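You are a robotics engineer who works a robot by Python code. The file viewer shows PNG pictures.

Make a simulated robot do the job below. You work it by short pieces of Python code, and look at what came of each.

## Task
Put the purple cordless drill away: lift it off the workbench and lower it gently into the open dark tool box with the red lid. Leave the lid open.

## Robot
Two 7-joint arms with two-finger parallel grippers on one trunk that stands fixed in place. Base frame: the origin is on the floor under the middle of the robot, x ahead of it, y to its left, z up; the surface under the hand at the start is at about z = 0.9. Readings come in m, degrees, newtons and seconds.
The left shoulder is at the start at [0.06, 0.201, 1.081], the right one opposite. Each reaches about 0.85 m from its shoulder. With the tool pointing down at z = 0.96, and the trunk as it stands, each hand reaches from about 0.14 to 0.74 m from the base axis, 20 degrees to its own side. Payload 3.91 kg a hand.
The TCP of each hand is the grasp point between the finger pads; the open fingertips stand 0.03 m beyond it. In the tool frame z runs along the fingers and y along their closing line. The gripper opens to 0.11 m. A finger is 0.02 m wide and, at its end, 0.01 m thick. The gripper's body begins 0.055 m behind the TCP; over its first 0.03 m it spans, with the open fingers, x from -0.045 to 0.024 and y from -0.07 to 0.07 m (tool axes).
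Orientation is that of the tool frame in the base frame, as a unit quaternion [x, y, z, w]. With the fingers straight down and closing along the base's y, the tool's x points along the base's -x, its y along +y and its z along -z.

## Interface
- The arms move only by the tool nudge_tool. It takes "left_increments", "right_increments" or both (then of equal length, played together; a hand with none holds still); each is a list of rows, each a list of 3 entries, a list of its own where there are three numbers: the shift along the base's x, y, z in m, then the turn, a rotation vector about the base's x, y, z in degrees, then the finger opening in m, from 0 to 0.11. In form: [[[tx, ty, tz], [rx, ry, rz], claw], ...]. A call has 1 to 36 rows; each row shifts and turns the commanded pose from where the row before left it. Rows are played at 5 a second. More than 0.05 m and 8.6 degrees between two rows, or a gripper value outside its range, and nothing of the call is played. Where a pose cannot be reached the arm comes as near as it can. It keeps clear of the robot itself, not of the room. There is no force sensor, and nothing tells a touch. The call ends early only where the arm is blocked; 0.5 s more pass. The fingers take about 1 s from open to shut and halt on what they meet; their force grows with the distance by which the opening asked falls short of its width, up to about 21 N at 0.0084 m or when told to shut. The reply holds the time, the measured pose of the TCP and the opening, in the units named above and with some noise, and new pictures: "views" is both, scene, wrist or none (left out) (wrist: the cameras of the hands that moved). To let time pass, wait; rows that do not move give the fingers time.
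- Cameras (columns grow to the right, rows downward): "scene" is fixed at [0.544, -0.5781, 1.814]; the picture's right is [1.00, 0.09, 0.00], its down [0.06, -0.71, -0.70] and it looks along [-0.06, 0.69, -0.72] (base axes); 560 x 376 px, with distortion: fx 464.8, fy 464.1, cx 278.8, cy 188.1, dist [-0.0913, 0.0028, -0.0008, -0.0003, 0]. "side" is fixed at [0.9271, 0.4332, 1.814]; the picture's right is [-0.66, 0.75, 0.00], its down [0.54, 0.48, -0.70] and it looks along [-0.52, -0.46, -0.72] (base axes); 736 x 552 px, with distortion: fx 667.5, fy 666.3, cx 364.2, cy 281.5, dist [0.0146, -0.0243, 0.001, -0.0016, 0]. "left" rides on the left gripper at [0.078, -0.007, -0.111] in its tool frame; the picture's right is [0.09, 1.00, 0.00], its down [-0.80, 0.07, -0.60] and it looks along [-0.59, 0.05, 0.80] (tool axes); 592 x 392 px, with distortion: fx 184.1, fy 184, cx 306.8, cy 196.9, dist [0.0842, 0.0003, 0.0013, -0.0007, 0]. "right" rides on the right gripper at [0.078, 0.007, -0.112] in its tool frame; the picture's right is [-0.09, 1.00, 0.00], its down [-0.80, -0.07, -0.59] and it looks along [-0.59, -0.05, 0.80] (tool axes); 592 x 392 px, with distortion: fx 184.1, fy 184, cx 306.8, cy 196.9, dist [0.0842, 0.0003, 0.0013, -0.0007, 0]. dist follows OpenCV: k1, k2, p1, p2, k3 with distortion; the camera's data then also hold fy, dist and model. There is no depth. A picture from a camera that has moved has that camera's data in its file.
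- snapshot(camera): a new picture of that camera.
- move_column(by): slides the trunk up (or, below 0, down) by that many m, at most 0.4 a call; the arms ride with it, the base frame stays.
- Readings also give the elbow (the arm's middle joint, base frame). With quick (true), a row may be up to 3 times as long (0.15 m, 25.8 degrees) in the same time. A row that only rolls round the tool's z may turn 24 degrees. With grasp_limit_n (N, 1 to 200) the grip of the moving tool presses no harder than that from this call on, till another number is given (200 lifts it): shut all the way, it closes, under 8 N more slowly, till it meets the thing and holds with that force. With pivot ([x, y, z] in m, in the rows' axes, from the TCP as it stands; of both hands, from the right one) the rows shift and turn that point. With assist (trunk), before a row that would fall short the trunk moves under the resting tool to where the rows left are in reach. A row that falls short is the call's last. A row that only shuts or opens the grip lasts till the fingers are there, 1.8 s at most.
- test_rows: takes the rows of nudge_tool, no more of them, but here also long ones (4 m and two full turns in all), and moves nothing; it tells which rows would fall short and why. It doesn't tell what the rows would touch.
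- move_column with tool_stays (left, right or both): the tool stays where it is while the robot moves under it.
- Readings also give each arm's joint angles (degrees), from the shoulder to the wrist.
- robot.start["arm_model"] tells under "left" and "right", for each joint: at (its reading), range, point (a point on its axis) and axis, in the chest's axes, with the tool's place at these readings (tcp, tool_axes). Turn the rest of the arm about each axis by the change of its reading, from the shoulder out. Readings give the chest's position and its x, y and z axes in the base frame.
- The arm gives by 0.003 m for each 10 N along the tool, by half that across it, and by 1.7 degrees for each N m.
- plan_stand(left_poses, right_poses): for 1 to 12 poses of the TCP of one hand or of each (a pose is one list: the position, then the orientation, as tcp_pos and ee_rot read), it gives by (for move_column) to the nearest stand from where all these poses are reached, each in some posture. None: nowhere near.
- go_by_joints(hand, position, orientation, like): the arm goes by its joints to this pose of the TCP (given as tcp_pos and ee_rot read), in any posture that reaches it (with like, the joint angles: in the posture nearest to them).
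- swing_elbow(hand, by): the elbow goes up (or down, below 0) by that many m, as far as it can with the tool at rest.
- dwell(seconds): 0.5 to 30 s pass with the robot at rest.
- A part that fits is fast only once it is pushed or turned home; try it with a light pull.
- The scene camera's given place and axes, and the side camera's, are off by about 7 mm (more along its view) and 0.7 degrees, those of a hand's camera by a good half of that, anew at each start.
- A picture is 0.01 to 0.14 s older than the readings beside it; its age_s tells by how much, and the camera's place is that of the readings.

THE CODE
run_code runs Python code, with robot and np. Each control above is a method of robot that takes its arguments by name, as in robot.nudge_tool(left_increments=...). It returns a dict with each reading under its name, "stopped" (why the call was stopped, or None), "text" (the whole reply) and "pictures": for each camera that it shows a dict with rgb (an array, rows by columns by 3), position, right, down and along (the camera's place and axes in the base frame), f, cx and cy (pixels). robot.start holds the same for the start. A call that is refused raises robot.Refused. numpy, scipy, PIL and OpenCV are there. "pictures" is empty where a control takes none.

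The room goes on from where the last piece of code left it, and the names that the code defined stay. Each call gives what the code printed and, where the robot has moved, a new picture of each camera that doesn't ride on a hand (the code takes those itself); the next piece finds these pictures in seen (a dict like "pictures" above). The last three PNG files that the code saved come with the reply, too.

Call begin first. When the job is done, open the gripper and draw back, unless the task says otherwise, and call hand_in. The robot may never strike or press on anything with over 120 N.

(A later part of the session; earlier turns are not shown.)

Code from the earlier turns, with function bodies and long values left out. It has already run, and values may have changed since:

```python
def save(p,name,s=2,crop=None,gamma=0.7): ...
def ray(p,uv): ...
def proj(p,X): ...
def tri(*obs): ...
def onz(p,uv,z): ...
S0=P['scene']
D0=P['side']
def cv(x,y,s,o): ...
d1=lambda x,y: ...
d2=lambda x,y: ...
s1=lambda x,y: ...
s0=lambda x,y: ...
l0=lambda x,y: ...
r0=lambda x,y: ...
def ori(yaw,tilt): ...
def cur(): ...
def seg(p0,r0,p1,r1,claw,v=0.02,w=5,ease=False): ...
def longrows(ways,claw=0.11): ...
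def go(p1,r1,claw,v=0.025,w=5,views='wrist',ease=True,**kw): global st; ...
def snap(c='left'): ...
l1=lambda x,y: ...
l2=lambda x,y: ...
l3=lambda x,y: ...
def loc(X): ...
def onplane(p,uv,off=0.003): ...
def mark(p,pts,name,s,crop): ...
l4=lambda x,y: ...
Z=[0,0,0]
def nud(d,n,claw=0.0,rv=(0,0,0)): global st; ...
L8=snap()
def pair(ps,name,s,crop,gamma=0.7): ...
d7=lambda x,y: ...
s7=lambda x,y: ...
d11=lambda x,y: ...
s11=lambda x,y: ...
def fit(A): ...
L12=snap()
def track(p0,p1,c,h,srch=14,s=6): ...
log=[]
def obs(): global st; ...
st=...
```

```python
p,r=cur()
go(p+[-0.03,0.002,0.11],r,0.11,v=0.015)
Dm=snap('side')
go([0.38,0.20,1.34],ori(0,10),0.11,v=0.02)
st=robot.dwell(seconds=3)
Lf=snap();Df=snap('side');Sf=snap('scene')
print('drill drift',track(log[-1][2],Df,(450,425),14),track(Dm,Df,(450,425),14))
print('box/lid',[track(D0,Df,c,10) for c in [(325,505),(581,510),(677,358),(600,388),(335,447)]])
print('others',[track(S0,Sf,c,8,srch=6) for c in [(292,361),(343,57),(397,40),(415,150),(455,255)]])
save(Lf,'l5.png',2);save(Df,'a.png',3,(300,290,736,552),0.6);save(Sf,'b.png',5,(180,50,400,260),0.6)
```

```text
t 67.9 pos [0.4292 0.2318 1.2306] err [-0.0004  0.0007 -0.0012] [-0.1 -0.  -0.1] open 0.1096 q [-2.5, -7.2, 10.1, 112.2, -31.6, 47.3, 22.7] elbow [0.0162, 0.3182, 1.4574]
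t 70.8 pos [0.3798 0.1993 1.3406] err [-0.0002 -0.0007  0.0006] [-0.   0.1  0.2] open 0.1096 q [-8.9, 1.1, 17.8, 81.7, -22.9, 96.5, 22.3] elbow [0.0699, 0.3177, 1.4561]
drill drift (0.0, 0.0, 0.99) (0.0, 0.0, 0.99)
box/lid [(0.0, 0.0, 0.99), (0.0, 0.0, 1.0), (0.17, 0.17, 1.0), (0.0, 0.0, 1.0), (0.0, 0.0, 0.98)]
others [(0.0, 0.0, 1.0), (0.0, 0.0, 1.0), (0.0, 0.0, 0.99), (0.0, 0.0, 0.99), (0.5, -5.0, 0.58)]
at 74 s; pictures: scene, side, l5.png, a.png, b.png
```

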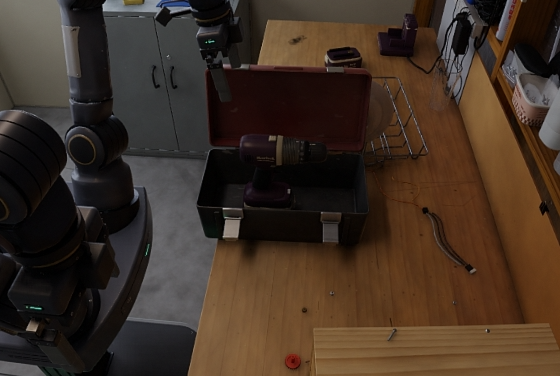

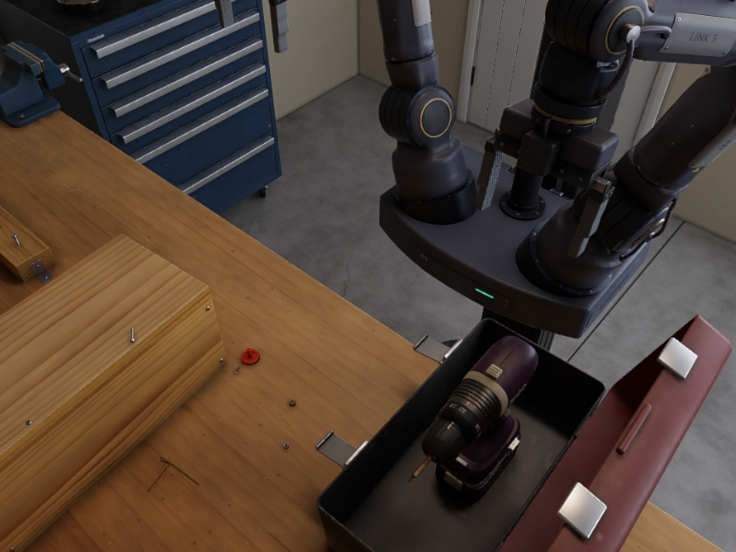

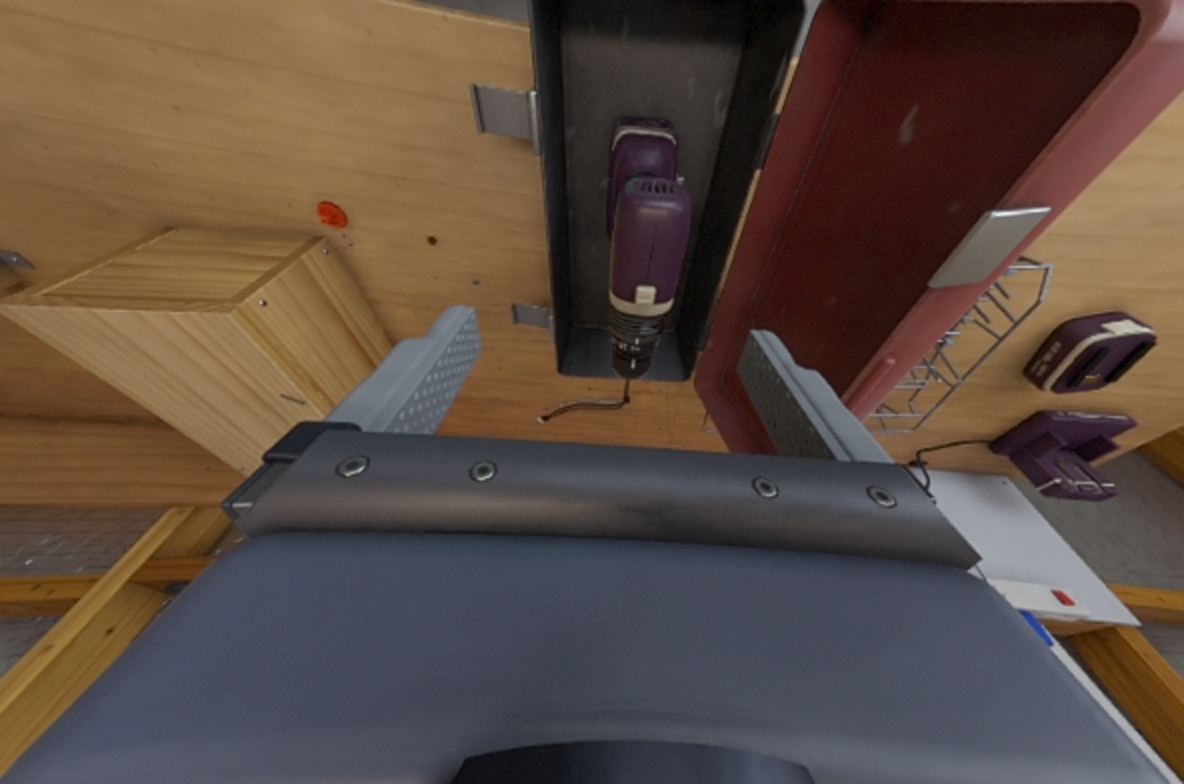

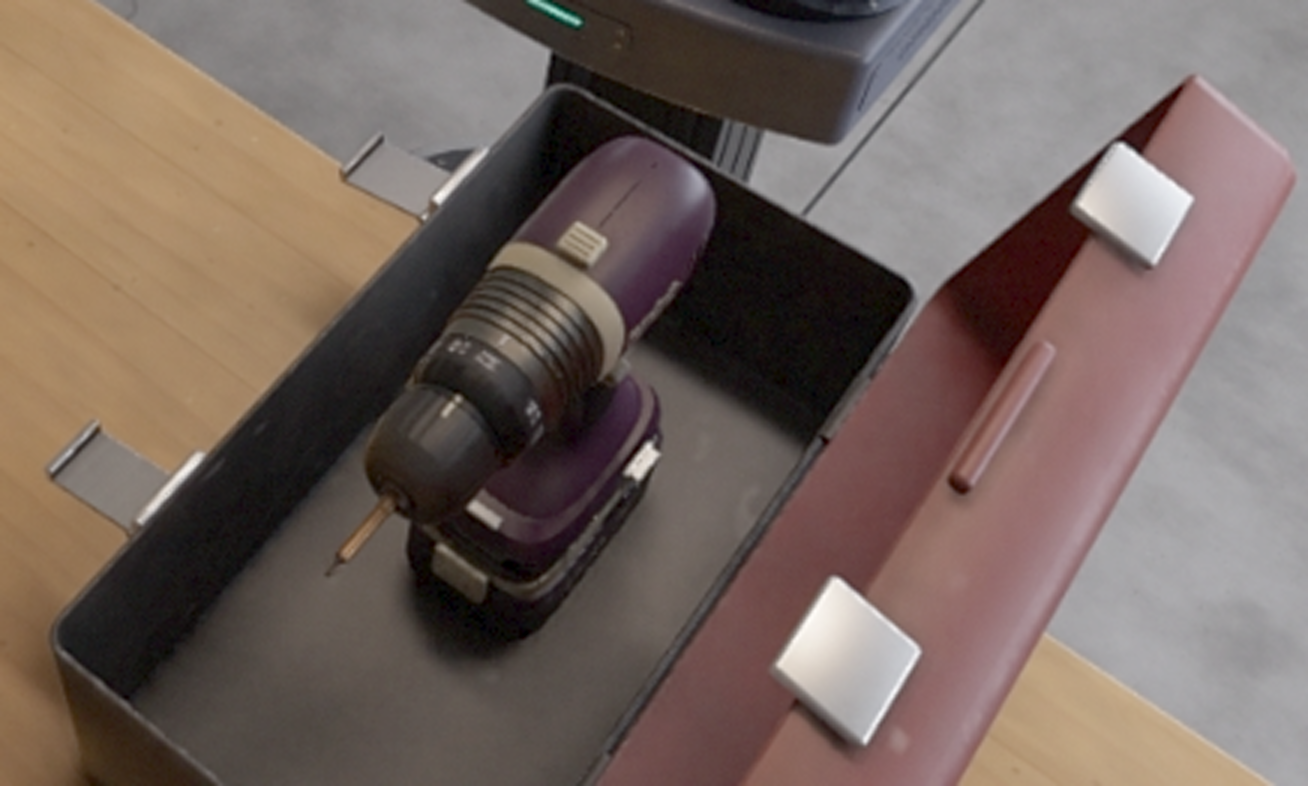

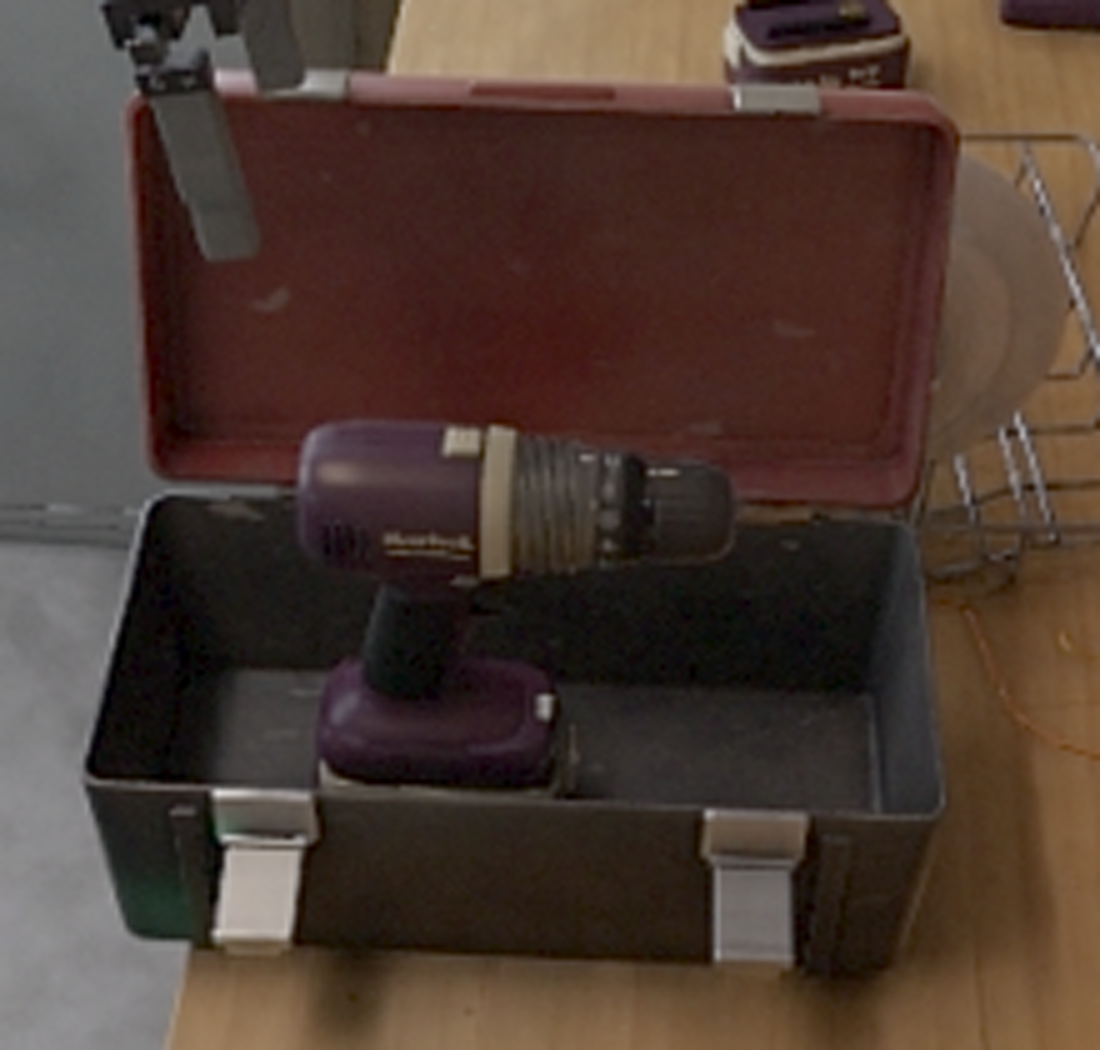

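Request:
hand_in()

```text
Handed in.
```

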